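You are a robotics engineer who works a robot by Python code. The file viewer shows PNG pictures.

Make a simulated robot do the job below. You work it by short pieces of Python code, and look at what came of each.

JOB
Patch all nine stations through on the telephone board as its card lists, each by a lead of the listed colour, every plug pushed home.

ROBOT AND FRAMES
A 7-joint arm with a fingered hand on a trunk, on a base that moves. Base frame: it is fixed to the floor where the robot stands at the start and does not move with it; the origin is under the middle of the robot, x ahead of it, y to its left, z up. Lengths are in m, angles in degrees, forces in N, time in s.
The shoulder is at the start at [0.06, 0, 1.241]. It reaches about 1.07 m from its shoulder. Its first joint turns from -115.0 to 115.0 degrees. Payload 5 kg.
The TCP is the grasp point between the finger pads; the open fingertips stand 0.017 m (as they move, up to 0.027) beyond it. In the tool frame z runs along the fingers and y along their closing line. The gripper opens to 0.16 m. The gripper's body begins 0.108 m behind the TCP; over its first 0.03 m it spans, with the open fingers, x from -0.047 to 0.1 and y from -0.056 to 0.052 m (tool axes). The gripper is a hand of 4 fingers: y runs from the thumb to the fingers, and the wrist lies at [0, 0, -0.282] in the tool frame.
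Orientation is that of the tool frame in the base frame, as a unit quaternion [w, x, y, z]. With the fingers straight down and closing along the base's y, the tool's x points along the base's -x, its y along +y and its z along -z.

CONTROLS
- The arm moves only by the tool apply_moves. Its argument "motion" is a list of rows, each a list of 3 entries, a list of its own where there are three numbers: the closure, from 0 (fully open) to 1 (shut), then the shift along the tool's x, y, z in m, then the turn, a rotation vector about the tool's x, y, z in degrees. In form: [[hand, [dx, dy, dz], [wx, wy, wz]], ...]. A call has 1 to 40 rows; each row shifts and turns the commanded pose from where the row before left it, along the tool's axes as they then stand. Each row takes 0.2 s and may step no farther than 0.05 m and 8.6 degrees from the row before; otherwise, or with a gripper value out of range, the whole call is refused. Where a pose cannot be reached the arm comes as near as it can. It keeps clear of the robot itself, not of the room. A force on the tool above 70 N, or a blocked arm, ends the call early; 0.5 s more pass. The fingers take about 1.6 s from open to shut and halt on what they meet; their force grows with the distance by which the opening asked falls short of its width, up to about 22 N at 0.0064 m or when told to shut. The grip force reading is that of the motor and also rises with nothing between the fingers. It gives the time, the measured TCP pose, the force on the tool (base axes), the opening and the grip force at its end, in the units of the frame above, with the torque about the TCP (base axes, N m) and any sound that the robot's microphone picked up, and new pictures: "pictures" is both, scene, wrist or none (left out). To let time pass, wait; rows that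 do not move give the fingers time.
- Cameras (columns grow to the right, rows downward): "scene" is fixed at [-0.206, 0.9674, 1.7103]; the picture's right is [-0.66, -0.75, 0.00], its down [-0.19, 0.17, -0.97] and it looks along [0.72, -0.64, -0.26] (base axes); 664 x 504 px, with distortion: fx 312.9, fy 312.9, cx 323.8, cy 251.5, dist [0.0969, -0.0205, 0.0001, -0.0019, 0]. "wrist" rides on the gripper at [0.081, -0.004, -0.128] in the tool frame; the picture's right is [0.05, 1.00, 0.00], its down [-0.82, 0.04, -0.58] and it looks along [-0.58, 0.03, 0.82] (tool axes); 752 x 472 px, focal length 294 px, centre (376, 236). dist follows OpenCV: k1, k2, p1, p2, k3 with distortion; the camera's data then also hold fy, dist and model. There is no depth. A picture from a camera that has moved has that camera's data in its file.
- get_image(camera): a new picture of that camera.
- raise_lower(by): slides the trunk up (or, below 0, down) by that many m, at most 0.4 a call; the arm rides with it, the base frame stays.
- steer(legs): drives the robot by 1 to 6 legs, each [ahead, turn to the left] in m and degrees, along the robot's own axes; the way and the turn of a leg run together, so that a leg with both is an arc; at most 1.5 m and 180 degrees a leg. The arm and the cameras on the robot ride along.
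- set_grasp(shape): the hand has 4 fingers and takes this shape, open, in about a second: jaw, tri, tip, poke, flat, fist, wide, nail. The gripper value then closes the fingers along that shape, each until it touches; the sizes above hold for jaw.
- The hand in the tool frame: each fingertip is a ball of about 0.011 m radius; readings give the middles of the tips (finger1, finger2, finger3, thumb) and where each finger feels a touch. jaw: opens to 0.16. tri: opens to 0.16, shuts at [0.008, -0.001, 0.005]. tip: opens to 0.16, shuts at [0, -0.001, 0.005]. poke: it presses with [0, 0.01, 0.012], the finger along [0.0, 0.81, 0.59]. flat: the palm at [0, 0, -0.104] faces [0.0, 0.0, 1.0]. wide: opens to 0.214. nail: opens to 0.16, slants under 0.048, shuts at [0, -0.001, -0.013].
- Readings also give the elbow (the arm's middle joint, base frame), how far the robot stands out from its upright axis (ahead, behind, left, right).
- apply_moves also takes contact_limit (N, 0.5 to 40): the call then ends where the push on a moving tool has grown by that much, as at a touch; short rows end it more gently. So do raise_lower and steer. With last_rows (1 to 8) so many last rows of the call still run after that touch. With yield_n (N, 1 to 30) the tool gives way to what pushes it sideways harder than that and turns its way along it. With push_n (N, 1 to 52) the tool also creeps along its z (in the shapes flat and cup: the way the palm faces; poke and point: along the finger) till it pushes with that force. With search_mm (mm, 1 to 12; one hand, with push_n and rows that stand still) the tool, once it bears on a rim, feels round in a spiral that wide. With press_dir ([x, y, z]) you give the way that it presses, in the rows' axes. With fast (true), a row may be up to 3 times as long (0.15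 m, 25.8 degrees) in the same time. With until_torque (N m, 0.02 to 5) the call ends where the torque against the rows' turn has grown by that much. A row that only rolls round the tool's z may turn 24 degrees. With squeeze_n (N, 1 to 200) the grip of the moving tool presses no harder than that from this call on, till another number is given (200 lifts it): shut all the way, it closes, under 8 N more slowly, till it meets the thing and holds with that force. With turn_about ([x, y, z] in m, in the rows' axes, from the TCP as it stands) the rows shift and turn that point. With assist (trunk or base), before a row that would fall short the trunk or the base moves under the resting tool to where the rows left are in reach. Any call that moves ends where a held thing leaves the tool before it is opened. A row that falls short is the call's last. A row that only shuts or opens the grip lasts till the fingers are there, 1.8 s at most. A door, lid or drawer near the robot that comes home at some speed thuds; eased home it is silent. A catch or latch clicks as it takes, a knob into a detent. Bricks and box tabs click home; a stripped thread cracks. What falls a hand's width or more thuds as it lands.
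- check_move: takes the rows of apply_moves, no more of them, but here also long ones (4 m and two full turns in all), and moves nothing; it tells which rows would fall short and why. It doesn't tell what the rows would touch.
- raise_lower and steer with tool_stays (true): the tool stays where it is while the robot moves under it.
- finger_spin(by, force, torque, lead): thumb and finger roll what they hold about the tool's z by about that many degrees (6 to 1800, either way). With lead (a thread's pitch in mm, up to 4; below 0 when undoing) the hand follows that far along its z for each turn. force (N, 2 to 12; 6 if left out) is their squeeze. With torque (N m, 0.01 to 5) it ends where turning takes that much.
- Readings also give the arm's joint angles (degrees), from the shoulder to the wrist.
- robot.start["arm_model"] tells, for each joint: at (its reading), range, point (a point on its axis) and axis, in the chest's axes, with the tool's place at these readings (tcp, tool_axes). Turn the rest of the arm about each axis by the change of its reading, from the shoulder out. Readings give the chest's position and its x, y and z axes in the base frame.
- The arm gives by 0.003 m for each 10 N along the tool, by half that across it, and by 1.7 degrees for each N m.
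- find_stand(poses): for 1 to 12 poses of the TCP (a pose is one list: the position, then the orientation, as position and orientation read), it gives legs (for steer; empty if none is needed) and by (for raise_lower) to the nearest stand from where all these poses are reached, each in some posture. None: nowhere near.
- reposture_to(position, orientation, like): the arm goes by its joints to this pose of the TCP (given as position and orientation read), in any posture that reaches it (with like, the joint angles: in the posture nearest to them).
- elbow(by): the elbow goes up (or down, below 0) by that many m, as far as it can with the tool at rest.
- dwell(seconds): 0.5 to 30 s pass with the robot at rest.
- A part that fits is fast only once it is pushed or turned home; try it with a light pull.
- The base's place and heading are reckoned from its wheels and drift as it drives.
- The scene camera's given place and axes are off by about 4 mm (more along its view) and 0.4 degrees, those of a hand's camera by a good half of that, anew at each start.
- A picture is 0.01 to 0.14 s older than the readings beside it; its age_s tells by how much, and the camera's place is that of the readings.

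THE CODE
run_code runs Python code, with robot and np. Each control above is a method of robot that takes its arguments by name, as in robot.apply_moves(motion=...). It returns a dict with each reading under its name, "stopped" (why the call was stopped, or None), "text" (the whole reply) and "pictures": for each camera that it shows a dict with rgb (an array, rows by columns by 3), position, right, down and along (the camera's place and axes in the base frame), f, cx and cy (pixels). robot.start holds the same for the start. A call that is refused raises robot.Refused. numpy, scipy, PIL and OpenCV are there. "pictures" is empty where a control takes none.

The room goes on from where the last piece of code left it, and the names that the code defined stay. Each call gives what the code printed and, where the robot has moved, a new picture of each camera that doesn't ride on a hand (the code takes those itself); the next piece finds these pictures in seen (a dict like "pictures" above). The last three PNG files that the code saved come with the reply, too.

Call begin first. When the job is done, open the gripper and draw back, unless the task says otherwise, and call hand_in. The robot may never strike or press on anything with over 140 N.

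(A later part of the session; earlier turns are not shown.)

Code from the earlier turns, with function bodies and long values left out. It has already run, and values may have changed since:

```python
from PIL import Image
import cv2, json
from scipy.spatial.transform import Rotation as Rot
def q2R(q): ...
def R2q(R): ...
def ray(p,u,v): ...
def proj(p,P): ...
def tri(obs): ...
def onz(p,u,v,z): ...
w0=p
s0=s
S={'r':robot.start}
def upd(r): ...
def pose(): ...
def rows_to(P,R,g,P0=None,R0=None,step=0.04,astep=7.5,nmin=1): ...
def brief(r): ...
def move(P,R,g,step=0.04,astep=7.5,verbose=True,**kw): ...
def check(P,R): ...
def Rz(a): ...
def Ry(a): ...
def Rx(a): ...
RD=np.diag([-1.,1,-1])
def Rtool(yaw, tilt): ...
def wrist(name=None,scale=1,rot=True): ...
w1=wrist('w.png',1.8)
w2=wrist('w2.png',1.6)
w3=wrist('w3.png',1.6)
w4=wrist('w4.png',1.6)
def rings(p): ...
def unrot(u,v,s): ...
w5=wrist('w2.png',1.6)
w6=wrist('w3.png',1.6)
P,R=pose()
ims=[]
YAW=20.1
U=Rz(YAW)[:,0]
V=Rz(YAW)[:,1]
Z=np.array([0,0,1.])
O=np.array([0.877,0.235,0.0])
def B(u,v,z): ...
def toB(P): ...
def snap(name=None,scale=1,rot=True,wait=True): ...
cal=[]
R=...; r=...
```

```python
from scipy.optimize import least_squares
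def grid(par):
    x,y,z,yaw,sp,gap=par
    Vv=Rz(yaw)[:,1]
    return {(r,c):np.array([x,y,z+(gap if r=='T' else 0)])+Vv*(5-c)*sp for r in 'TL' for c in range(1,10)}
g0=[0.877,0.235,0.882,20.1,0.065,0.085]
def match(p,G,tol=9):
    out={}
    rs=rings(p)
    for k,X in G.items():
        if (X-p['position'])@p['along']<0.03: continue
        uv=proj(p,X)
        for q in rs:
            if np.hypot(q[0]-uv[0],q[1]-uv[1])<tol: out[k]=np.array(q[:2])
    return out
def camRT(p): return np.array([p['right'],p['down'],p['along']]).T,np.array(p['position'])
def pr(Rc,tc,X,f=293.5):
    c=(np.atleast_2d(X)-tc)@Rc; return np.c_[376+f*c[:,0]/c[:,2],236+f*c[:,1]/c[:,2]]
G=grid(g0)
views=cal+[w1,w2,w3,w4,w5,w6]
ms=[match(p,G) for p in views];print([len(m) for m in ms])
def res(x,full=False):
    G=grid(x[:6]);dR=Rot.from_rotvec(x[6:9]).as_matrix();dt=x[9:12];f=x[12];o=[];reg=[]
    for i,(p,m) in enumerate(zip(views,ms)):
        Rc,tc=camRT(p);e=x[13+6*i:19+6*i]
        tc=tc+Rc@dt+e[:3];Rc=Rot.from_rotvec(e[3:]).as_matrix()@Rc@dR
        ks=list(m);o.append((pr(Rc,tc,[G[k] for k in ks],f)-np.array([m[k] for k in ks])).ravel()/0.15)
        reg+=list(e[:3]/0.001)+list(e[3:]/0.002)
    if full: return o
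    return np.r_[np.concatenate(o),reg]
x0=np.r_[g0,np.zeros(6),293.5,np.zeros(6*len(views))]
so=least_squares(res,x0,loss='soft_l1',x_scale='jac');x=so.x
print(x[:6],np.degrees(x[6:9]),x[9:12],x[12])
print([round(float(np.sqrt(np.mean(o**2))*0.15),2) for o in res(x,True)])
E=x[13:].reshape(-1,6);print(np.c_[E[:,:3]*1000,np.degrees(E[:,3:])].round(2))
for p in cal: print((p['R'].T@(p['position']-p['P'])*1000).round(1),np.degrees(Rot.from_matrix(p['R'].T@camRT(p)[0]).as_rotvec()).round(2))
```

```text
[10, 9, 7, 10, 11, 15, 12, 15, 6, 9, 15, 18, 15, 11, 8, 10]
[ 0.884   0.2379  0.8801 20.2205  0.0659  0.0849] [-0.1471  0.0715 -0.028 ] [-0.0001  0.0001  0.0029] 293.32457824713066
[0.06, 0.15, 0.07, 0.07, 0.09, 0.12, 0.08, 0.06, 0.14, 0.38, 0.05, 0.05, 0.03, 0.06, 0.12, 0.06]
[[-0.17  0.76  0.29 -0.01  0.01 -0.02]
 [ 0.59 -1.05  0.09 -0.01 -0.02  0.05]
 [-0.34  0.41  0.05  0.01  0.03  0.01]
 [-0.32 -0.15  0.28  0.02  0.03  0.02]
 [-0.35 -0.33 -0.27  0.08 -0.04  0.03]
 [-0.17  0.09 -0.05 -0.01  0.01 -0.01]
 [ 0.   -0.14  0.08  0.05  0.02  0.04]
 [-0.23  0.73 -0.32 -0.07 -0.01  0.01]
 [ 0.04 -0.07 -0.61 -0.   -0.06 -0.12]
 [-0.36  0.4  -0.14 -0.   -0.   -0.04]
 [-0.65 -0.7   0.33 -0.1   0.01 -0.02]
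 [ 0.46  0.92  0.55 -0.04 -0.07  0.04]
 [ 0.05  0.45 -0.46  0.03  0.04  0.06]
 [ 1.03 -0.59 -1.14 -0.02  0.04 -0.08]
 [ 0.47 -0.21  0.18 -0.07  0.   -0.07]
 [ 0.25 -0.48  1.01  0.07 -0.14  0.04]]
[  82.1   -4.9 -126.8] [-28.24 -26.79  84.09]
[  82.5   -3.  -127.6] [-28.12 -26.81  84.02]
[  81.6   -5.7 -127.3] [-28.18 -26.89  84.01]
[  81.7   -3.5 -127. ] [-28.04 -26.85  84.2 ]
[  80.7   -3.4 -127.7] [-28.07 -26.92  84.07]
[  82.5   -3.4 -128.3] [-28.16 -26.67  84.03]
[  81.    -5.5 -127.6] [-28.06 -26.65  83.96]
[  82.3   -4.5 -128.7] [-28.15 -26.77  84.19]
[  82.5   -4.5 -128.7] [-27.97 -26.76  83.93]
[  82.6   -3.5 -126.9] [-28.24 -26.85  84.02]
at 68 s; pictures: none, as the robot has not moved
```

```python
GP=x[:6].copy();G=grid(GP);YAW=GP[3];O=np.array([GP[0],GP[1],0]);U=Rz(YAW)[:,0];V=Rz(YAW)[:,1];RB=Rz(YAW)
CdR=Rot.from_rotvec(x[6:9]).as_matrix();Cdt=x[9:12].copy();FOC=x[12]
Rtc0=Rot.from_matrix([p['R'].T@camRT(p)[0] for p in cal]).mean().as_matrix()
ttc0=np.mean([p['R'].T@(p['position']-p['P']) for p in cal],0)
Rtc=Rtc0@CdR; ttc=ttc0+Rtc0@Cdt
print(Rtc,ttc)
def fixcam(p,pnp=True):
    if p.get('fixed'): return p
    Rc,tc=camRT(p);tc=tc+Rc@Cdt;Rc=Rc@CdR
    u_,_,vt=np.linalg.svd(Rc);Rc=u_@vt
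    if 'P' in p: tc=0.5*tc+0.5*(p['P']+p['R']@ttc)
    def setp(Rc,tc): p.update(position=tc,right=Rc[:,0],down=Rc[:,1],along=Rc[:,2],f=FOC)
    setp(Rc,tc);p['n']=0;p['corr']=np.zeros(3)
    if pnp:
        m=match(p,G,5)
        if len(m)>=2:
            ks=list(m)
            def f(e): return np.r_[(pr(Rot.from_rotvec(e[3:]).as_matrix()@Rc,tc+e[:3],[G[k] for k in ks],FOC)-np.array([m[k] for k in ks])).ravel()/0.15,e[:3]/0.0008,e[3:]/0.0012]
            e=least_squares(f,np.zeros(6),loss='soft_l1',x_scale=0.001).x
            setp(Rot.from_rotvec(e[3:]).as_matrix()@Rc,tc+e[:3]);p['n']=len(m);p['corr']=e[:3]
    p['fixed']=True
    return p
for p in views: fixcam(p)
def ortho(p,z,ur=(-0.45,0.03),vr=(-0.42,0.42),res=0.0007,gridl=True):
    vs=np.arange(vr[1],vr[0],-res);us=np.arange(ur[1],ur[0],-res)
    vv,uu=np.meshgrid(vs,us)
    X=O+uu[...,None]*U+vv[...,None]*V+z*Z
    Rc,tc=camRT(p);c=(X-tc)@Rc
    cz=np.where(c[...,2]>0.01,c[...,2],1e-6)
    mx=(p['cx']+p['f']*c[...,0]/cz).astype(np.float32);my=(p['cy']+p['f']*c[...,1]/cz).astype(np.float32)
    im=cv2.remap(p['rgb'],np.clip(mx,-10,2000),np.clip(my,-10,2000),cv2.INTER_CUBIC)
    if gridl: drawgrid(im,ur,vr,res)
    return im
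def drawgrid(im,ur,vr,res,st=0.05):
    for v in np.arange(np.ceil(vr[0]/st)*st,vr[1],st):
        x_=int(round((vr[1]-v)/res));cv2.putText(im,'%d'%round(v*1000),(x_-12,12),0,0.4,(255,255,255),1,cv2.LINE_AA)
        for u in np.arange(np.ceil(ur[0]/st)*st,ur[1],st):
            cv2.drawMarker(im,(x_,int(round((ur[1]-u)/res))),(0,255,0),cv2.MARKER_CROSS,5,1)
    for u in np.arange(np.ceil(ur[0]/st)*st,ur[1],st):
        cv2.putText(im,'%d'%round(u*1000),(2,int(round((ur[1]-u)/res))+4),0,0.4,(255,255,255),1,cv2.LINE_AA)
# body centres of plugs seen in two or more views
print(tri([(w5,*unrot(348,441,1.6)),(w6,*unrot(770,474,1.6))]))
print(tri([(w5,*unrot(350,542,1.6)),(w6,*unrot(820,583,1.6))]))
print(tri([(w5,*unrot(331,628,1.6)),(w6,*unrot(838,677,1.6))]))
print(tri([(w5,*unrot(678,353,1.6)),(w6,*unrot(1085,376,1.6))]))
a=ortho(w6,0.818);b=ortho(w5,0.818);a[:,560:]=b[:,560:]
Image.fromarray(a).save('top.png')
```

```text
[[ 0.0523 -0.8134 -0.5793]
 [ 0.9986  0.0427  0.0302]
 [ 0.0001 -0.5801  0.8145]] [ 0.0802 -0.0042 -0.1253]
(array([0.6716, 0.2   , 0.8281]), [np.float64(0.00018909646911599538), np.float64(0.00018909646911630278)])
(array([0.6128, 0.153 , 0.8305]), [np.float64(0.00029848132975298915), np.float64(0.00029848132975335745)])
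(array([0.5651, 0.1324, 0.8304]), [np.float64(0.0004736067245137547), np.float64(0.00047360672451366706)])
(array([ 0.8397, -0.0053,  0.8312]), [np.float64(0.00024047966528738138), np.float64(0.00024047966528721203)])
at 68 s; pictures: top.png
```

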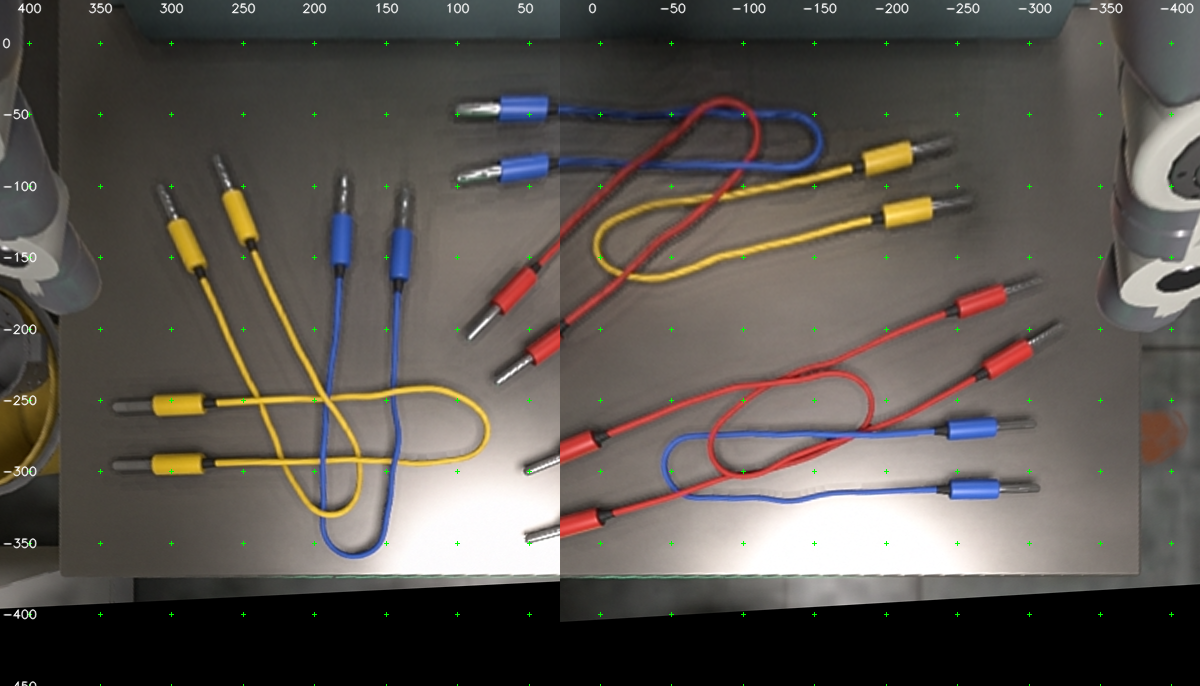

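```python
hm=np.zeros((755,1203),np.uint8)
cv2.fillPoly(hm,[np.array([(0,0),(420,0),(420,60),(400,200),(360,270),(378,420),(325,442),(290,422),(240,380),(245,335),(215,380),(188,475),(120,498),(60,486),(12,435),(0,400)]),np.array([(755,0),(1050,0),(1038,300),(992,390),(982,425),(940,467),(866,470),(838,425),(822,280),(770,100)]),np.array([(0,0),(1203,0),(1203,20),(800,50),(600,90),(400,60)])],255)
HM=cv2.resize(hm,(752,472))[::-1,::-1]>0
def mosaic(ps,z=0.828,ur=(-0.40,0.02),vr=(-0.40,0.40),res=0.0006,gridl=True):
    vs=np.arange(vr[1],vr[0],-res);us=np.arange(ur[1],ur[0],-res)
    vv,uu=np.meshgrid(vs,us);X=O+uu[...,None]*U+vv[...,None]*V+z*Z
    best=np.full(uu.shape,1e9);out=np.zeros(uu.shape+(3,),np.uint8)
    for p in ps:
        Rc,tc=camRT(p);c=(X-tc)@Rc;cz=np.where(c[...,2]>0.01,c[...,2],1e-6)
        mx=np.clip(p['cx']+p['f']*c[...,0]/cz,-10,2000).astype(np.float32);my=np.clip(p['cy']+p['f']*c[...,1]/cz,-10,2000).astype(np.float32)
        im=cv2.remap(p['rgb'],mx,my,cv2.INTER_CUBIC)
        ok=cv2.remap((~HM).astype(np.uint8),mx,my,cv2.INTER_NEAREST)>0
        ok&=(mx>2)&(mx<749)&(my>2)&(my<469)
        sc=np.linalg.norm(c,axis=2);sc=np.where(ok,sc,1e9);m=sc<best
        out[m]=im[m];best[m]=sc[m]
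    if gridl: drawgrid(out,ur,vr,res)
    return out
def mv(u,v,z,yaw,tilt,g,**kw): return move(B(u,v,z),Rtool(YAW+yaw,tilt),g,**kw)
def survey(vs=(0.22,0.0,-0.22),u=-0.21,z=0.96,tilt=-8,name='top.png',res=0.0006):
    ps=[]
    for v in vs:
        r=mv(u,v,z,0,tilt,0,verbose=False)
        if r['stopped']: print('STOP',r['stopped']);break
        ps.append(fixcam(snap()))
    Image.fromarray(mosaic(ps,res=res)).save(name);return ps
mv(-0.2,0.0,0.97,0,10,0)
sv=survey(vs=(0.24,0.12,0.0,-0.12,-0.24),u=-0.22,z=0.93,tilt=-10)
print([(p['n'],(p['corr']*1000).round(1)) for p in sv])
```

```text
t 69.1 P [0.6978 0.1676 0.9652] z [ 0.171  0.061 -0.983] x [-0.921 -0.344 -0.182] F [-0.8, 0.3, 0.9] open 0.1597 ff 0.1 stop None J [-5.7, 44.9, 12.1, 90.3, -23.6, 41.4, -97.8]
[(2, array([ 0.5, -0.3,  1. ])), (3, array([-0.1,  0. ,  0.3])), (4, array([1.2, 0.2, 0.9])), (3, array([1. , 0.1, 0.6])), (2, array([0.1, 0.7, 0.4]))]
at 79 s; pictures: scene, top.png
```

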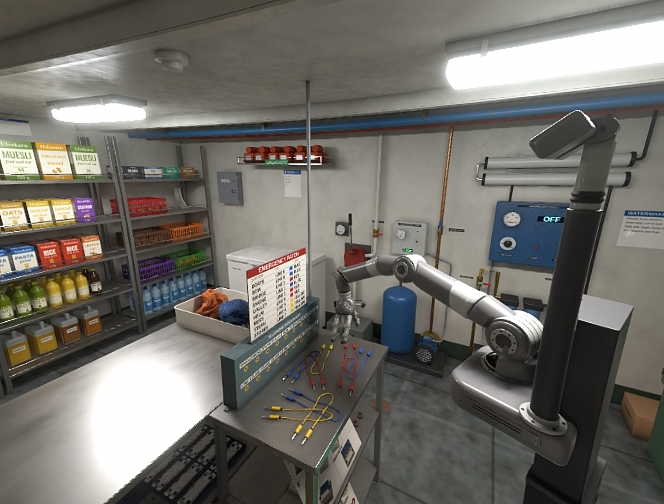

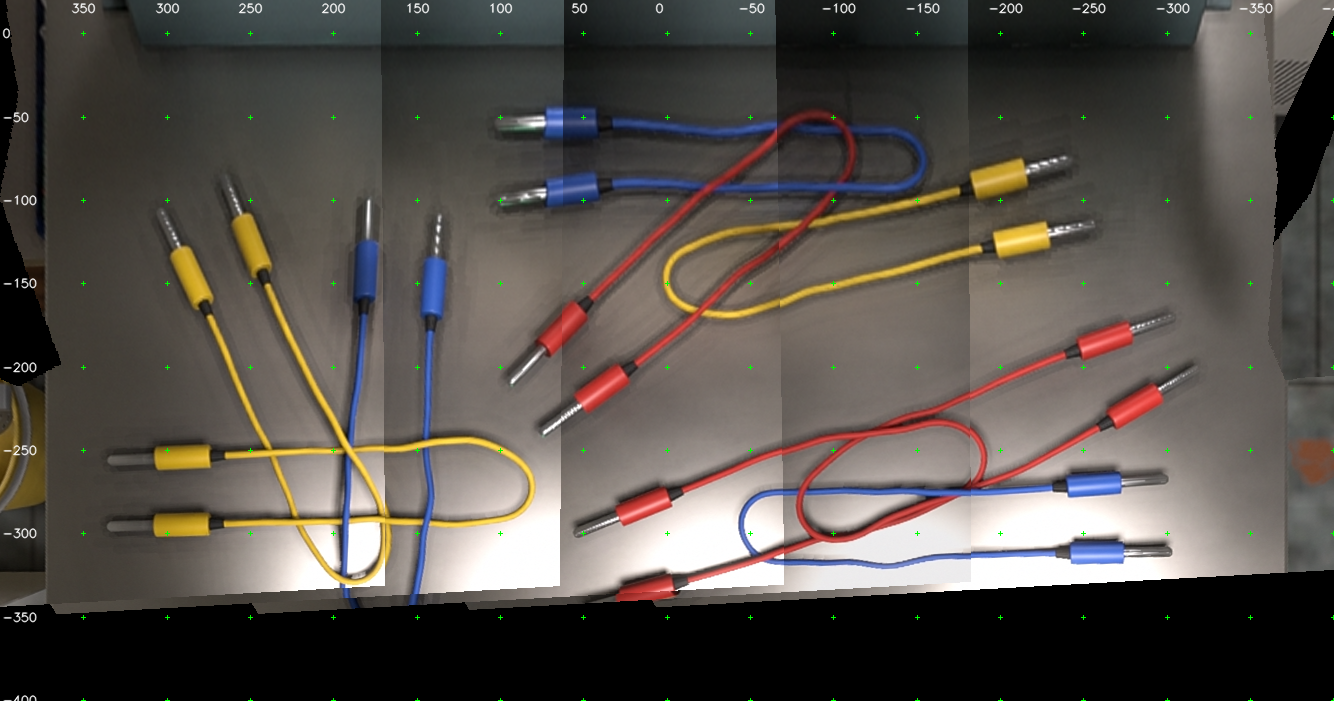

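```python
def crop(p,X,w=120,h=90,s=5):
    uv=proj(p,X);x0=int(uv[0]-w/2);y0=int(uv[1]-h/2)
    im=np.array(Image.fromarray(p['rgb']).crop((x0,y0,x0+w,y0+h)).resize((w*s,h*s),Image.BICUBIC))
    return im[::-1,::-1]
a=crop(sv[3],B(-0.11,-0.06,0.826),160,110,4);b=crop(sv[3],B(-0.27,-0.13,0.826),160,110,4)
c=crop(sv[0],B(-0.27,0.19,0.826),160,110,4);d=crop(w4,B(-0.11,-0.06,0.826),160,110,4)
Image.fromarray(np.vstack([np.hstack([a,b]),np.hstack([c,d])])).save('c.png')
```

```text
at 79 s; pictures: c.png
```

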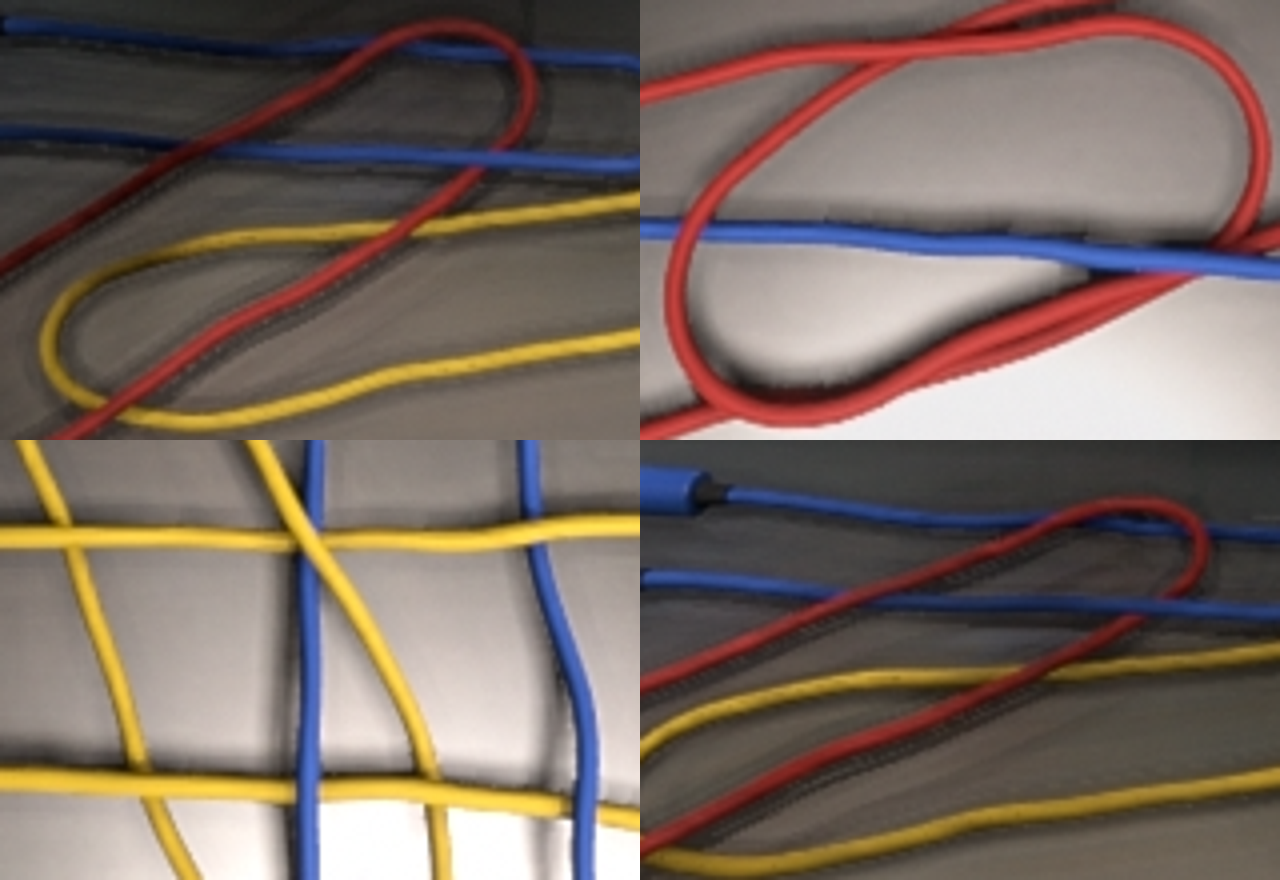

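```python
mv(-0.22,-0.1,0.95,0,20,0)
def hold(g,n=1,**kw): return upd(robot.apply_moves(motion=[[g,[0,0,0],[0,0,0]]]*n,**kw))
for g,kw in ((0.85,{}),(1.0,dict(squeeze_n=5)),(1.0,dict(squeeze_n=12)),(1.0,dict(squeeze_n=200)),(0.85,{})):
    r=hold(g,**kw);print(g,kw,r['opening'],r['finger_force'],r['fingertips'])
    for k in range(2):
        r=upd(robot.dwell(seconds=1));print('   ',r['opening'],r['finger_force'],r['fingertips'])
def path_rows(wps,g,step=0.04,astep=7.5):
    P0,R0=pose();rows=[]
    for P,R in wps:
        rows+=rows_to(P,R,g,P0,R0,step,astep);P0,R0=np.array(P),R
    return rows
for sgn in (1,-1):
    wps=[(B(-0.22,-0.1,0.86),Rtool(YAW+sgn*a,0)) for a in range(0,331,30)]
    print(robot.check_move(motion=path_rows(wps,0.85,0.2,31))['text'])
```

```text
t 80.2 P [0.7086 0.0646 0.9506] z [ 0.319  0.11  -0.941] x [-0.885 -0.321 -0.337] F [0.0, 0.2, -0.8] open 0.1597 ff 0.0 stop None J [7.6, 42.9, 14.5, 100.3, -17.9, 22.1, -103.1]
0.85 {} 0.0221 0.1 [[0.0297, 0.1223, -0.0126], [0.0002, 0.0202, 0.0065], [-0.0299, 0.125, -0.0149], [-0.0002, -0.0237, 0.0037]]
    0.0235 0.1 [[0.0298, 0.1221, -0.0116], [0.0005, 0.022, 0.0066], [-0.0299, 0.125, -0.0149], [-0.0002, -0.0237, 0.0037]]
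    0.0235 0.0 [[0.0298, 0.1221, -0.0116], [0.0005, 0.022, 0.0066], [-0.0299, 0.125, -0.0149], [-0.0002, -0.0237, 0.0037]]
1.0 {'squeeze_n': 5} 0.0002 5.0 [[0.0301, 0.1249, -0.0137], [0.0001, 0.0101, 0.0054], [-0.0306, 0.1241, -0.0141], [-0.0003, -0.0095, 0.0035]]
    0.0002 4.8 [[0.0294, 0.1007, 0.0008], [0.0004, 0.0095, 0.006], [-0.0304, 0.1011, 0.0016], [-0.0002, -0.0087, 0.0037]]
    0.0002 5.2 [[0.0294, 0.0998, 0.0019], [0.0004, 0.0095, 0.006], [-0.0297, 0.1, 0.0019], [-0.0002, -0.0087, 0.0037]]
1.0 {'squeeze_n': 12} 0.0002 12.9 [[0.0301, 0.0978, 0.0035], [0.0004, 0.0095, 0.006], [-0.0295, 0.0979, 0.0031], [-0.0002, -0.0087, 0.0037]]
    0.0002 11.6 [[0.0296, 0.094, 0.0043], [0.0004, 0.0095, 0.006], [-0.0305, 0.095, 0.0051], [-0.0002, -0.0087, 0.0037]]
    0.0002 12.0 [[0.0296, 0.094, 0.0043], [0.0004, 0.0095, 0.006], [-0.0305, 0.095, 0.0051], [-0.0002, -0.0087, 0.0037]]
1.0 {'squeeze_n': 200} 0.0002 22.1 [[0.0293, 0.0949, 0.0046], [0.0004, 0.0095, 0.006], [-0.0298, 0.0947, 0.0035], [-0.0002, -0.0075, 0.004]]
    0.0002 22.2 [[0.0301, 0.0943, 0.0042], [0.0004, 0.0095, 0.006], [-0.0297, 0.0957, 0.0052], [-0.0002, -0.0075, 0.004]]
    0.0002 22.0 [[0.0301, 0.0943, 0.0042], [0.0004, 0.0095, 0.006], [-0.0297, 0.0957, 0.0052], [-0.0002, -0.0075, 0.004]]
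0.85 {} 0.0236 0.1 [[0.0306, 0.124, -0.0141], [-0.0001, 0.0219, 0.0061], [-0.03, 0.1248, -0.0152], [-0.0005, -0.0248, 0.0041]]
    0.0237 0.0 [[0.0305, 0.1233, -0.0149], [-0.0001, 0.0219, 0.0061], [-0.03, 0.1248, -0.0152], [-0.0005, -0.0248, 0.0041]]
    0.0237 0.1 [[0.0305, 0.1233, -0.0149], [-0.0001, 0.0219, 0.0061], [-0.03, 0.1248, -0.0152], [-0.0005, -0.0248, 0.0041]]
would fall short: row 4, 5, 6, 7, 8, 9, 10 (row 4: joint 7 at its end (1 is at the shoulder); short by 0.001 m and 8.0 degrees; another posture of the arm reaches the last pose; with assist the robot looks for a place from which the rows are in reach)
fingertips at the last pose, as now bent (base frame): [[0.707, 0.197, 0.875], [0.72, 0.092, 0.854], [0.767, 0.188, 0.875], [0.712, 0.045, 0.856]]
every row is in reach
fingertips at the last pose, as now bent (base frame): [[0.601, 0.126, 0.875], [0.699, 0.084, 0.854], [0.639, 0.173, 0.875], [0.735, 0.054, 0.856]]
at 97 s; pictures: scene
```

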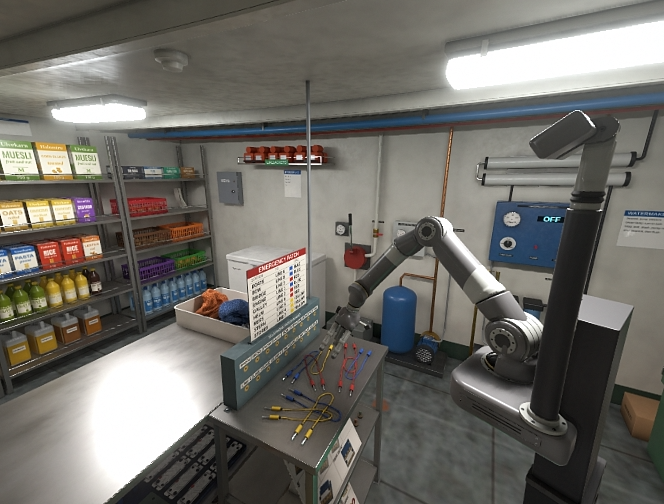

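```python
from scipy.ndimage import map_coordinates, gaussian_filter
from scipy.spatial import ConvexHull
def chroma(rgb,col):
    a=rgb.astype(np.float32);r,g,b=a[...,0],a[...,1],a[...,2]
    c={'r':r-np.maximum(g,b),'y':np.minimum(r,g*1.2)-b,'b':b-np.maximum(r,g)}[col]
    return c/(a.max(2)+25)
def basis(a):
    e1=np.cross(Z,a);e1/=np.linalg.norm(e1);return e1,np.cross(a,e1)
def cylpts(C,a,r,s0,s1,n=48):
    e1,e2=basis(a);t=np.linspace(0,2*np.pi,n,endpoint=False)
    c=r*(np.cos(t)[:,None]*e1+np.sin(t)[:,None]*e2)
    return np.vstack([C+a*s0+c,C+a*s1+c])
def ppr(p,X):
    Rc,tc=camRT(p);return pr(Rc,tc,X,p['f'])
def sil(p,C,a,r,L,step=1.5):
    uv=ppr(p,cylpts(C,a,r,-L/2,L/2));h=uv[ConvexHull(uv).vertices]
    seg=np.roll(h,-1,0)-h;ln=np.linalg.norm(seg,axis=1);cum=np.r_[0,np.cumsum(ln)]
    s=np.arange(0,cum[-1],step);i=np.searchsorted(cum,s,side='right')-1
    pts=h[i]+seg[i]*((s-cum[i])/ln[i])[:,None];n=np.c_[seg[i,1],-seg[i,0]]/ln[i][:,None]
    return pts,n
def edges(ch,pts,n,w):
    t=np.arange(-w,w+0.01,0.25);Q=pts[:,None,:]+t[None,:,None]*n[:,None,:]
    pf=map_coordinates(ch,[Q[...,1],Q[...,0]],order=1,mode='nearest')
    gr=-(pf[:,4:]-pf[:,:-4]);tt=t[2:-2];k=gr.argmax(1);gm=gr.max(1)
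    wt=np.clip(gr-0.5*gm[:,None],0,None)*(np.abs(tt[None]-tt[k][:,None])<1.6)
    te=(wt*tt).sum(1)/(wt.sum(1)+1e-9)
    ok=(gm>0.07)&(k>0)&(k<len(tt)-1)
    return pts+te[:,None]*n,ok
def dirB(yaw,pitch=0): return Rz(YAW+yaw)@np.array([np.cos(np.radians(pitch)),0,np.sin(np.radians(pitch))])
def fitgen(ps,col,model,x0,prior,ws=(7,5,3,2.5,2.5),filt=None):
    chs=[gaussian_filter(chroma(p['rgb'],col),0.5) for p in ps];x=np.array(x0,float)
    for w in ws:
        C,a,r,L=model(x);dat=[]
        for p,ch in zip(ps,chs):
            pts,n=sil(p,C,a,r,L);e,ok=edges(ch,pts,n,w)
            if filt: ok&=filt(p,pts,n)
            dat.append((p,e[ok],n[ok]))
        def f(x):
            C,a,r,L=model(x);o=[]
            for p,e,n in dat:
                uv=ppr(p,cylpts(C,a,r,-L/2,L/2));o.append(((n@uv.T).max(1)-(e*n).sum(1))/0.4)
            return np.r_[np.concatenate(o),prior(x)]
        so=least_squares(f,x,loss='cauchy' if w<4 else 'soft_l1');x=so.x
    rs=so.fun[:sum(len(d[1]) for d in dat)]*0.4
    return x,float(np.median(np.abs(rs))),len(rs),dat
def full(x): return B(x[0]/1e3,x[1]/1e3,x[2]/1e3),dirB(x[3]),x[4]/1e3,x[5]/1e3
for nm,col,ps,x0 in [('Yc2','y',[sv[3],sv[4],w4,cal[2]],[-123,-213,830,-80,6.8,32]),('Rc1','r',[sv[3],sv[4],w5],[-185,-263,830,-70,6.8,32]),('Bc1','b',[sv[3],sv[4],w5],[-270,-256,830,-88,6.8,32]),('Ba2','b',[sv[0],sv[1],sv[2],w3,w6],[-152,139,830,0,6.8,32]),('Ya1','y',[sv[0],sv[1],w3,w6],[-146,286,830,23,6.8,32]),('Ra2','r',[sv[1],sv[2],sv[3],w6],[-212,40,830,128,6.8,32]),('Yb1','y',[sv[0],w6],[-254,291,830,90,6.8,32])]:
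    xx,md,n,_=fitgen(ps,col,full,x0,lambda x:(x-np.array(x0))/50)
    print(nm,xx.round(2),round(md,2),n)
```

```text
Yc2 [-124.15 -212.8   828.73  -79.91    7.16   31.68] 0.27 289
Rc1 [-185.12 -262.13  830.36  -72.43    7.11   31.15] 0.22 144
Bc1 [-270.64 -256.17  828.59  -89.08    7.04   31.49] 0.48 220
Ba2 [-152.87  140.19  827.6    -5.84    7.24   31.5 ] 0.24 306
Ya1 [-146.48  285.1   828.32   24.84    7.43   31.68] 0.23 181
Ra2 [-213.16   38.19  829.02  133.64    5.2    32.88] 0.26 100
Yb1 [-254.25  289.99  829.45   95.23    7.61   31.78] 0.31 144
at 97 s; pictures: none, as the robot has not moved
```

```python
PC=np.array([0,-0.001,0.005]);ZA=0.829;PR_=0.0071;PL=0.0316;PIN=0.028
cur=dict(yaw=0.,tilt=20.,roll=0.,g=0.85)
def Rof(yaw,tilt,roll=0): return Rz(YAW+yaw)@Rx(roll)@Ry(-tilt)@RD
def pinch():
    P,R=pose();return toB(P+R@PC)
def go(u,v,z,yaw=None,tilt=None,roll=None,g=None,step=0.03,astep=7.5,fine=0,verbose=False,**kw):
    new=dict(yaw=cur['yaw'] if yaw is None else yaw,tilt=cur['tilt'] if tilt is None else tilt,roll=cur['roll'] if roll is None else roll,g=cur['g'] if g is None else g)
    a=np.r_[pinch(),cur['yaw'],cur['tilt'],cur['roll']];b=np.array([u,v,z,new['yaw'],new['tilt'],new['roll']],float)
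    n=int(max(1,np.ceil(np.linalg.norm(b[:3]-a[:3])/step),np.ceil(np.linalg.norm(b[3:]-a[3:])/astep)))
    wps=[]
    for i in range(1,n+1):
        c=a+(b-a)*i/n;R=Rof(*c[3:]);wps.append((B(*c[:3])-R@PC,R))
    rows=path_rows(wps,new['g'],0.048,8.4)
    for i in range(0,len(rows),40):
        r=upd(robot.apply_moves(motion=rows[i:i+40],**kw))
        if r['stopped']: break
    cur.update(new)
    for k in range(fine):
        if r['stopped']: break
        P,R=pose();e=np.linalg.norm(P-wps[-1][0]);ea=np.degrees(Rot.from_matrix(R.T@wps[-1][1]).magnitude())
        if e<0.0007 and ea<0.4: break
        r=upd(robot.apply_moves(motion=rows_to(wps[-1][0],wps[-1][1],new['g'])+[[new['g'],[0,0,0],[0,0,0]]]))
    P,R=pose();ea=np.degrees(Rot.from_matrix(R.T@wps[-1][1]).magnitude());e=np.linalg.norm(P-wps[-1][0])
    if verbose or r['stopped'] or ea>2 or e>0.008: st(r,'aerr %.1f'%ea)
    return r
def FB(r): return (RB.T@np.array(r.get('mean force',r['force']))).round(1)
def st(r=None,s=''):
    r=r or S['r'];print(s,'pinch',(pinch()*1000).round(1),'F',FB(r),'open',r['opening'],'ff',r['finger_force'],'stop',r['stopped'],'J',r['joint angles'],*[(k,r[k]) for k in r if 'sound' in k or 'touch' in k or 'heard' in k])
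def findplug(ps,col,u,v,yaw,z=ZA,ws=(8,6,4,2.5,2.5)):
    x0=np.array([u*1e3,v*1e3,yaw])
    xx,md,n,dat=fitgen(ps,col,lambda x:(B(x[0]/1e3,x[1]/1e3,z),dirB(x[2]),PR_,PL),x0,lambda x:(x-x0)/30,ws=ws)
    return xx[0]/1e3,xx[1]/1e3,xx[2],md,n
def overlay(p,C,a,w=200,h=150,s=4,extra=(),ctr=None):
    uv=ppr(p,C if ctr is None else ctr)[0];x0=int(uv[0]-w/2);y0=int(uv[1]-h/2)
    im=np.array(Image.fromarray(p['rgb']).crop((x0,y0,x0+w,y0+h)).resize((w*s,h*s),Image.BICUBIC))
    def T(q): return ((q-[x0,y0]+0.5)*s-0.5)
    for (r_,s0,s1) in ((PR_,-PL/2,PL/2),(0.004,PL/2,PL/2+PIN)):
        q=ppr(p,cylpts(C,a,r_,s0,s1));q=T(q[ConvexHull(q).vertices])
        cv2.polylines(im,[np.round(q*8).astype(np.int32)],True,(0,255,0),1,cv2.LINE_AA,3)
    for X in extra:
        q=T(ppr(p,X))[0];cv2.drawMarker(im,(int(round(q[0])),int(round(q[1]))),(255,0,255),cv2.MARKER_CROSS,10,1)
    return im[::-1,::-1]
def save(im,name='c.png'): Image.fromarray(np.ascontiguousarray(im)).save(name)
f=findplug([sv[3],sv[4]],'y',-0.087,-0.199,-78);print(f)
go(-0.21,-0.15,0.93,0,0,g=0.83)
go(-0.21,-0.18,0.93,f[2]-180,0,verbose=True)
go(-0.12,-0.19,0.88,fine=2,verbose=True)
p=fixcam(snap('w.png',1.3));f=findplug([p],'y',*f[:3]);print(f)
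save(overlay(p,B(f[0],f[1],ZA),dirB(f[2])))
```

```text
(np.float64(-0.08761360020025447), np.float64(-0.1996246330030742), np.float64(-88.0085630528511), 0.8402390358864977, 83)
aerr 0.6 pinch [-208.7 -179.4  929.7] F [ 0.9  0.4 -0.4] open 0.0273 ff 0.2 stop None J [-25.2, 68.2, -49.3, 68.4, 29.7, 76.4, 110.8]
aerr 0.5 pinch [-120.9 -186.5  880. ] F [ 0.4 -0.4  0.3] open 0.0274 ff 0.1 stop None J [-11.3, 87.0, -49.5, 25.8, 24.4, 90.9, 121.9]
(np.float64(-0.08808491232722054), np.float64(-0.1949870475361938), np.float64(-91.92491045656051), 0.6945435817636678, 25)
at 109 s; pictures: scene, w.png, c.png
```

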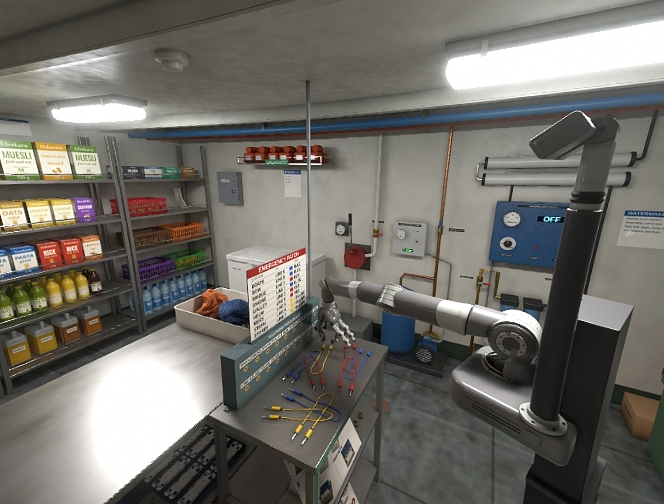

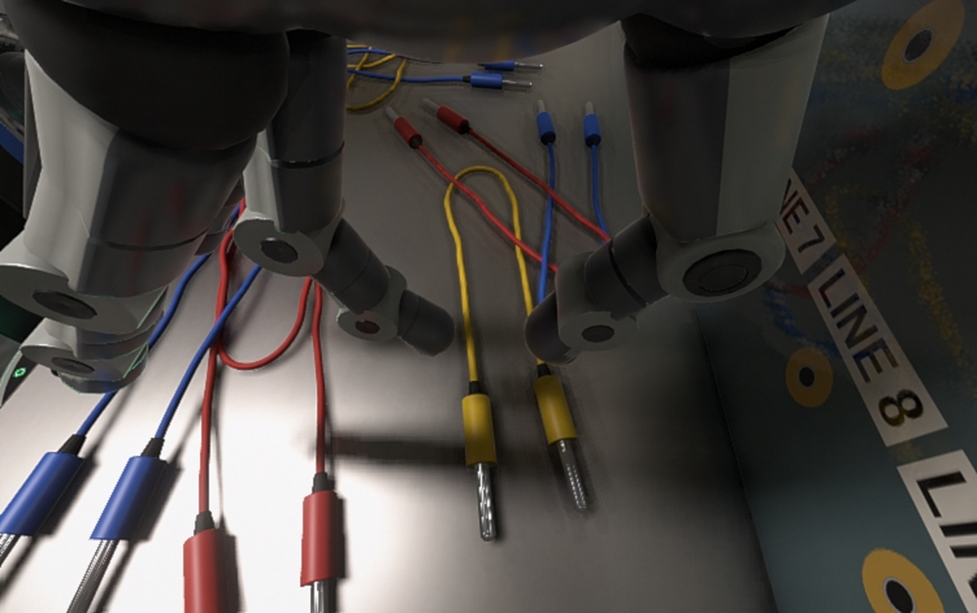

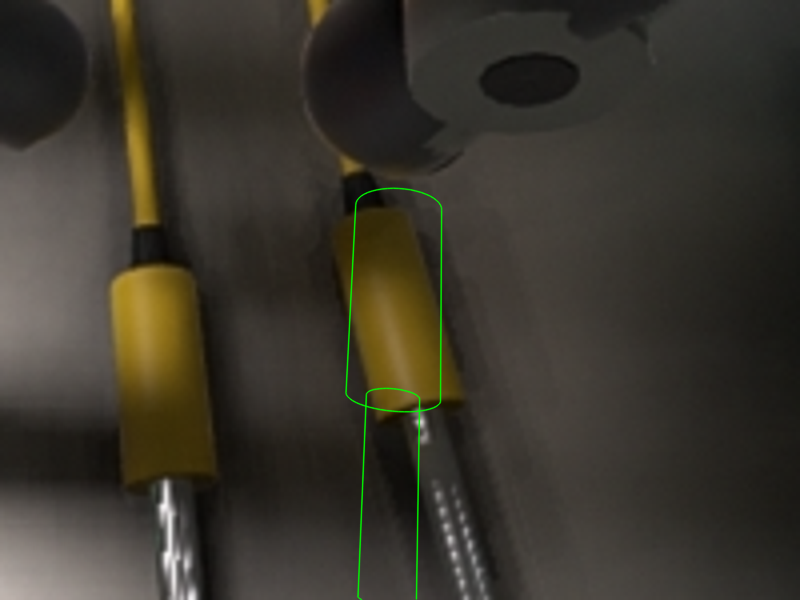

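```python
def sdist(uv,e):
    h=uv[ConvexHull(uv).vertices];seg=np.roll(h,-1,0)-h;ln=np.linalg.norm(seg,axis=1)
    n=np.c_[seg[:,1],-seg[:,0]]/ln[:,None]
    return (e@n.T-(h*n).sum(1)).max(1)
def fitgen(ps,col,model,x0,prior,ws=(7,5,3,2.5,2.5),filt=None):
    chs=[gaussian_filter(chroma(p['rgb'],col),0.5) for p in ps];x=np.array(x0,float)
    for w in ws:
        C,a,r,L=model(x);dat=[]
        for p,ch in zip(ps,chs):
            pts,n=sil(p,C,a,r,L);e,ok=edges(ch,pts,n,w)
            if filt: ok&=filt(p,pts,n)
            dat.append((p,e[ok],n[ok]))
        def f(x):
            C,a,r,L=model(x)
            X=cylpts(C,a,r,-L/2,L/2)
            return np.r_[np.concatenate([sdist(ppr(p,X),e)/0.4 for p,e,n in dat]),prior(x)]
        so=least_squares(f,x,loss='cauchy' if w<4 else 'soft_l1',diff_step=None,x_scale=1.0);x=so.x
    rs=so.fun[:sum(len(d[1]) for d in dat)]*0.4
    return x,float(np.median(np.abs(rs))),len(rs),dat
for nm,col,ps,x0 in [('Yc2','y',[sv[3],sv[4],w4,cal[2],p],[-123,-213,830,-80,6.8,32]),('Yc1','y',[sv[3],sv[4],w4,cal[2],p],[-87,-200,830,-78,6.8,32]),('Rc1','r',[sv[3],sv[4],w5,p],[-185,-263,830,-70,6.8,32]),('Bc1','b',[sv[3],sv[4],w5,p],[-270,-256,830,-88,6.8,32]),('Ba2','b',[sv[0],sv[1],sv[2],w3,w6],[-152,139,830,0,6.8,32]),('Ya1','y',[sv[0],sv[1],w3,w6],[-146,286,830,23,6.8,32]),('Ra2','r',[sv[1],sv[2],sv[3],w6],[-212,40,830,128,6.8,32])]:
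    xx,md,n,_=fitgen(ps,col,full,x0,lambda x:(x-np.array(x0))/50)
    print(nm,xx.round(2),round(md,2),n)
print(findplug([p],'y',-0.087,-0.199,-78))
go(-0.2,-0.15,0.96)
go(-0.36,-0.05,0.98,-180,0,g=0,verbose=True)
pb=fixcam(snap('w.png',1.3))
```

```text
Yc2 [-123.67 -213.09  827.93  -78.63    7.34   31.62] 0.28 362
Yc1 [ -88.42 -199.18  829.47  -74.95    7.41   31.39] 0.33 344
Rc1 [-183.94 -261.2   825.97  -70.94    7.15   35.07] 0.19 182
Bc1 [-270.78 -255.87  826.74  -85.05    7.27   33.8 ] 0.36 264
Ba2 [-152.79  140.19  827.55   -4.46    7.29   31.34] 0.18 307
Ya1 [-146.51  285.08  828.37   24.87    7.66   31.05] 0.18 181
Ra2 [-212.74   38.78  827.65  126.24    7.16   32.12] 0.24 265
(np.float64(-0.08857839035157027), np.float64(-0.19765202393017486), np.float64(-74.32032052245516), 0.25816188345126534, 87)
aerr 0.4 pinch [-358.1  -50.1  980. ] F [0.4 0.1 0.2] open 0.159 ff 0.1 stop None J [-33.5, 34.8, -32.2, 110.5, 14.2, 49.1, 42.7]
at 114 s; pictures: scene, w.png
```

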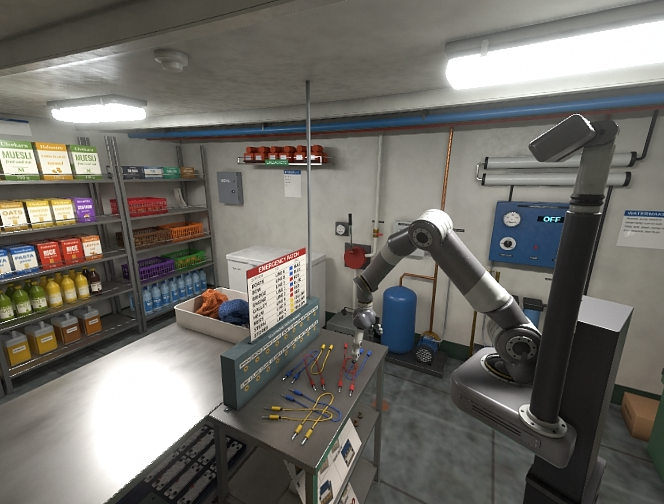

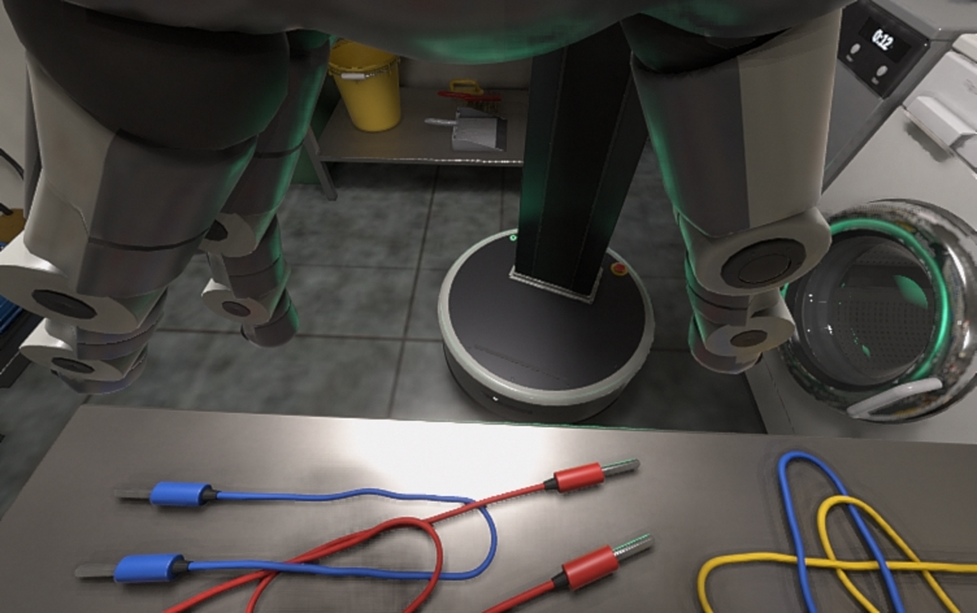

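```python
X,e=tri([(w0,477,136),(s0,362,444)]);print(toB(X),e)
X,e=tri([(w0,503,205),(s0,350,418)]);print(toB(X),e)
print(toB([0,0,0]))
for uv in [(545,420),(442,325),(652,325),(545,228)]:
    print(toB(onz(pb,*unrot(*uv,1.3),0.2)))
```

```text
[-0.3456 -0.1064  0.4508] [np.float64(0.0027873391555057452), np.float64(0.0027873391555055544)]
[-0.267  -0.1017  0.584 ] [np.float64(0.026059271243445224), np.float64(0.02605927124344519)]
[-0.9117  0.0823  0.    ]
[-0.5913  0.0785  0.2   ]
[-0.8501 -0.2011  0.2   ]
[-0.8778  0.3924  0.2   ]
[-1.2577  0.1061  0.2   ]
at 114 s; pictures: none, as the robot has not moved
```

```python
go(-0.33,0,1.0,0,15,g=0,verbose=True)
r=upd(robot.steer(legs=[[0.12,0]]));print(r['robot x, y, heading'],r['stopped']);st()
reg=[]
for (u,v,z,yaw,tilt) in [(-0.15,0,0.95,0,30),(-0.11,0.15,0.93,0,25),(-0.11,0.05,0.93,0,20),(-0.11,-0.05,0.93,0,25),(-0.11,-0.15,0.93,0,20),(-0.15,-0.2,0.95,0,25)]:
    go(u,v,z,yaw,tilt,verbose=True);reg.append(fixcam(snap(),pnp=False))
def register(reg):
    global GP,G,YAW,O,U,V,RB
    ms=[match(p,G,14) for p in reg];print([len(m) for m in ms])
    def f(x):
        Gx=grid(np.r_[x[:4],GP[4:]]);o=[]
        for i,(p,m) in enumerate(zip(reg,ms)):
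            Rc,tc=camRT(p);e=x[4+6*i:10+6*i];ks=list(m)
            o+=[(pr(Rot.from_rotvec(e[3:]).as_matrix()@Rc,tc+e[:3],[Gx[k] for k in ks],FOC)-np.array([m[k] for k in ks])).ravel()/0.15,e[:3]/0.0006,e[3:]/0.0012]
        return np.concatenate(o)
    so=least_squares(f,np.r_[GP[:4],np.zeros(6*len(reg))],loss='soft_l1',x_scale='jac')
    print(GP,so.x[:4],(so.x[4:].reshape(-1,6)*1000).round(1),np.median(np.abs(so.fun)))
    GP=np.r_[so.x[:4],GP[4:]];G=grid(GP);YAW=GP[3];O=np.array([GP[0],GP[1],0]);U=Rz(YAW)[:,0];V=Rz(YAW)[:,1];RB=Rz(YAW)
register(reg)
```

```text
aerr 0.6 pinch [-330.9    0.8 1002.3] F [-0.4 -0.5 -0.3] open 0.159 ff 0.0 stop None J [0.1, 24.5, 14.9, 120.4, -18.6, 24.8, -93.3]
[0.1244, -0.0004, -0.0] None
 pinch [-214.4  -41.4 1002.3] F [-0.5  0.5  0.5] open 0.159 ff 0.0 stop None J [0.2, 24.5, 15.0, 120.4, -18.4, 24.9, -93.3]
aerr 0.3 pinch [-150.2    0.2  950.5] F [ 0.4  0.5 -0.1] open 0.159 ff 0.1 stop None J [-18.2, 33.1, -0.2, 122.1, -13.6, -6.1, -75.4]
aerr 0.5 pinch [-109.9  152.1  929.8] F [-0.1 -0.3  0.1] open 0.1597 ff 0.0 stop None J [-43.1, 41.4, -9.7, 107.2, -8.6, 9.0, -68.8]
aerr 0.5 pinch [-108.2   49.1  931.7] F [ 0.1  0.2 -0.1] open 0.1597 ff 0.1 stop None J [-21.4, 40.4, 2.6, 105.5, -13.8, 16.7, -83.0]
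aerr 0.2 pinch [-108.9  -53.   925.9] F [-0.1 -0.3 -0.7] open 0.1597 ff 0.1 stop None J [-5.7, 40.4, 8.1, 109.5, -15.0, 6.5, -87.9]
aerr 0.2 pinch [-113.5 -151.8  930.3] F [-0.5 -0.7 -0.4] open 0.1597 ff 0.0 stop None J [9.7, 43.8, 15.6, 101.6, -18.0, 19.7, -103.4]
aerr 0.5 pinch [-147.2 -196.7  950. ] F [ 0.2  0.  -0.8] open 0.1597 ff 0.1 stop None J [21.9, 40.0, 21.8, 108.8, -17.1, 13.2, -107.9]
[12, 11, 10, 9, 7, 9]
[ 0.884   0.2379  0.8801 20.2205  0.0659  0.0849] [ 0.8845  0.2375  0.8802 20.2343] [[-0.4  0.2 -0.2 -1.2  0.1  0.4]
 [-0.  -0.9  0.1  1.4  0.4  0.3]
 [ 0.7  0.1  0.1  1.6 -0.1 -0.3]
 [-0.2 -0.4  0.3 -0.1 -0.4 -0.6]
 [ 0.3  0.5 -0.2 -1.1 -0.  -0.1]
 [-0.2  0.2 -0.1  0.6  0.4  0.3]] 0.34876428320983704
at 131 s; pictures: scene
```

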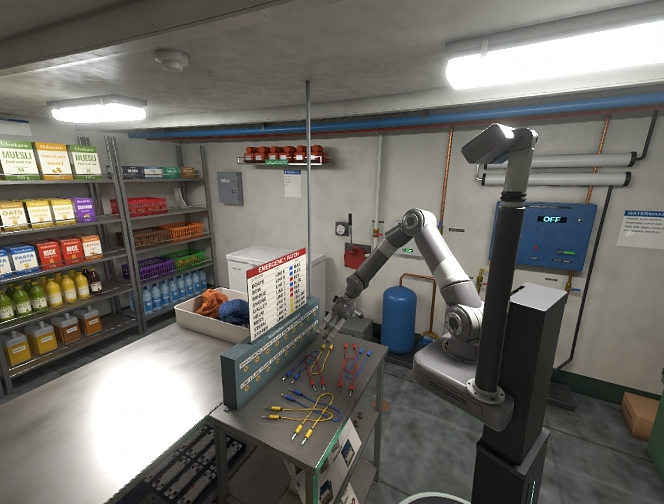

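```python
GO=0.865
go(-0.21,-0.18,0.93,0,0,g=GO)
go(-0.21,-0.18,0.93,-254.5,0,verbose=True)
go(-0.10,-0.2,0.875,fine=2,verbose=True)
p=fixcam(snap('w.png',1.3));f=findplug([p],'y',-0.0885,-0.198,-74.5);print(f)
save(overlay(p,B(f[0],f[1],ZA),dirB(f[2]),160,120))
```

```text
aerr 0.5 pinch [-212.  -179.3  927.7] F [-0.1  0.5 -0.2] open 0.0202 ff 0.1 stop None J [-35.7, 54.9, -50.0, 99.8, 36.5, 60.8, 90.4]
aerr 0.4 pinch [-101.8 -200.6  874. ] F [0.2 0.3 0.8] open 0.0202 ff 0.1 stop None J [-27.0, 70.6, -46.9, 71.8, 33.9, 69.9, 98.5]
(np.float64(-0.08859970941765499), np.float64(-0.19941395170968387), np.float64(-74.07488660423124), 0.30222629991632743, 60)
at 143 s; pictures: scene, w.png, c.png
```

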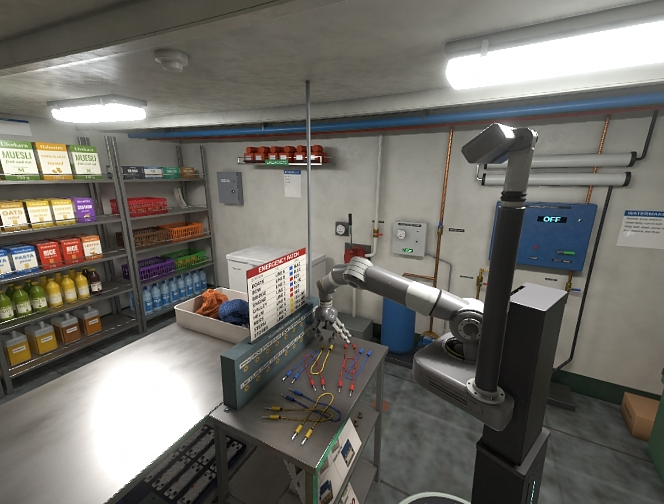

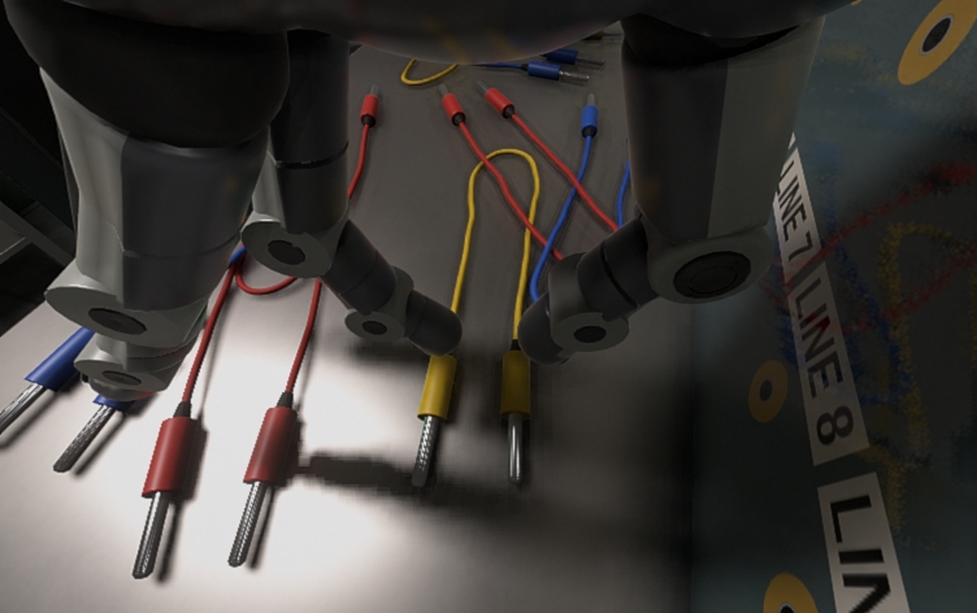

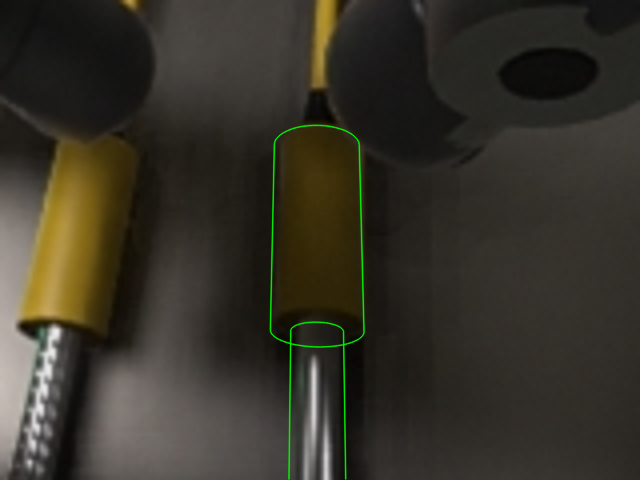

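```python
go(f[0],f[1],0.855,f[2]-180,fine=3,verbose=True)
r=go(f[0],f[1],0.830,step=0.003,contact_limit=4,verbose=True)
print(r['text'])
p=fixcam(snap('w.png',1.3));st()
```

```text
aerr 0.3 pinch [ -89.7 -199.9  853.9] F [0.4 0.2 0.2] open 0.0202 ff 0.0 stop None J [-26.1, 73.1, -46.1, 68.8, 34.7, 69.0, 99.1]
aerr 0.5 pinch [ -88.5 -199.4  834.6] F [-0.3  0.   0.7] open 0.0201 ff 0.0 stop stopped in row 8: the force on the tool changed by as much as was asked; the commanded pose now lies on the row's line, as far along as the tool got J [-25.2, 75.4, -45.4, 66.6, 34.9, 68.9, 99.8] ('touch', [None, [-0.001, 0.0356, 0.0074], None, [0.0042, -0.026, 0.0189]])
clock: 147.0
position: [0.8697, 0.0192, 0.8396]
orientation: [0.002, 0.892, -0.451, -0.003]
force: [-0.3, -0.1, 0.7]
moment: [-0.02, 0.03, -0.01]
opening: 0.0201
finger_force: 0.0
shape: tip
fingertips: [[0.0297, 0.1196, -0.0098], [0.0007, 0.0212, 0.007], [-0.03, 0.1211, -0.0118], [-0.0002, -0.0244, 0.004]]
touch: [-, [-0.001, 0.0356, 0.0074], -, [0.0042, -0.026, 0.0189]]
joint angles: [-25.2, 75.4, -45.4, 66.6, 34.9, 68.9, 99.8]
elbow: [0.5439, 0.136, 1.3062]
joints allow a turn about the tool's z of: [90.0, -320.0]
trunk travel left (down, up): [-0.846, 0.144]
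robot x, y, heading: [0.1243, -0.0004, -0.0]
stands out: [0.82, 0.302, 0.345, 0.345]
chest position: [0.125, -0.0005, 1.236]
chest axes: [[1.0, -0.0005, 0.0], [0.0005, 1.0, -0.0001], [0.0, 0.0001, 1.0]]
stopped in row 8: the force on the tool changed by as much as was asked; the commanded pose now lies on the row's line, as far along as the tool got
 pinch [ -88.4 -199.4  834.5] F [-0.2  0.3  0.9] open 0.0229 ff 0.2 stop None J [-25.2, 75.4, -45.4, 66.5, 34.8, 69.0, 99.9] ('touch', [None, [-0.0009, 0.0361, 0.0076], None, None])
at 148 s; pictures: scene, w.png
```

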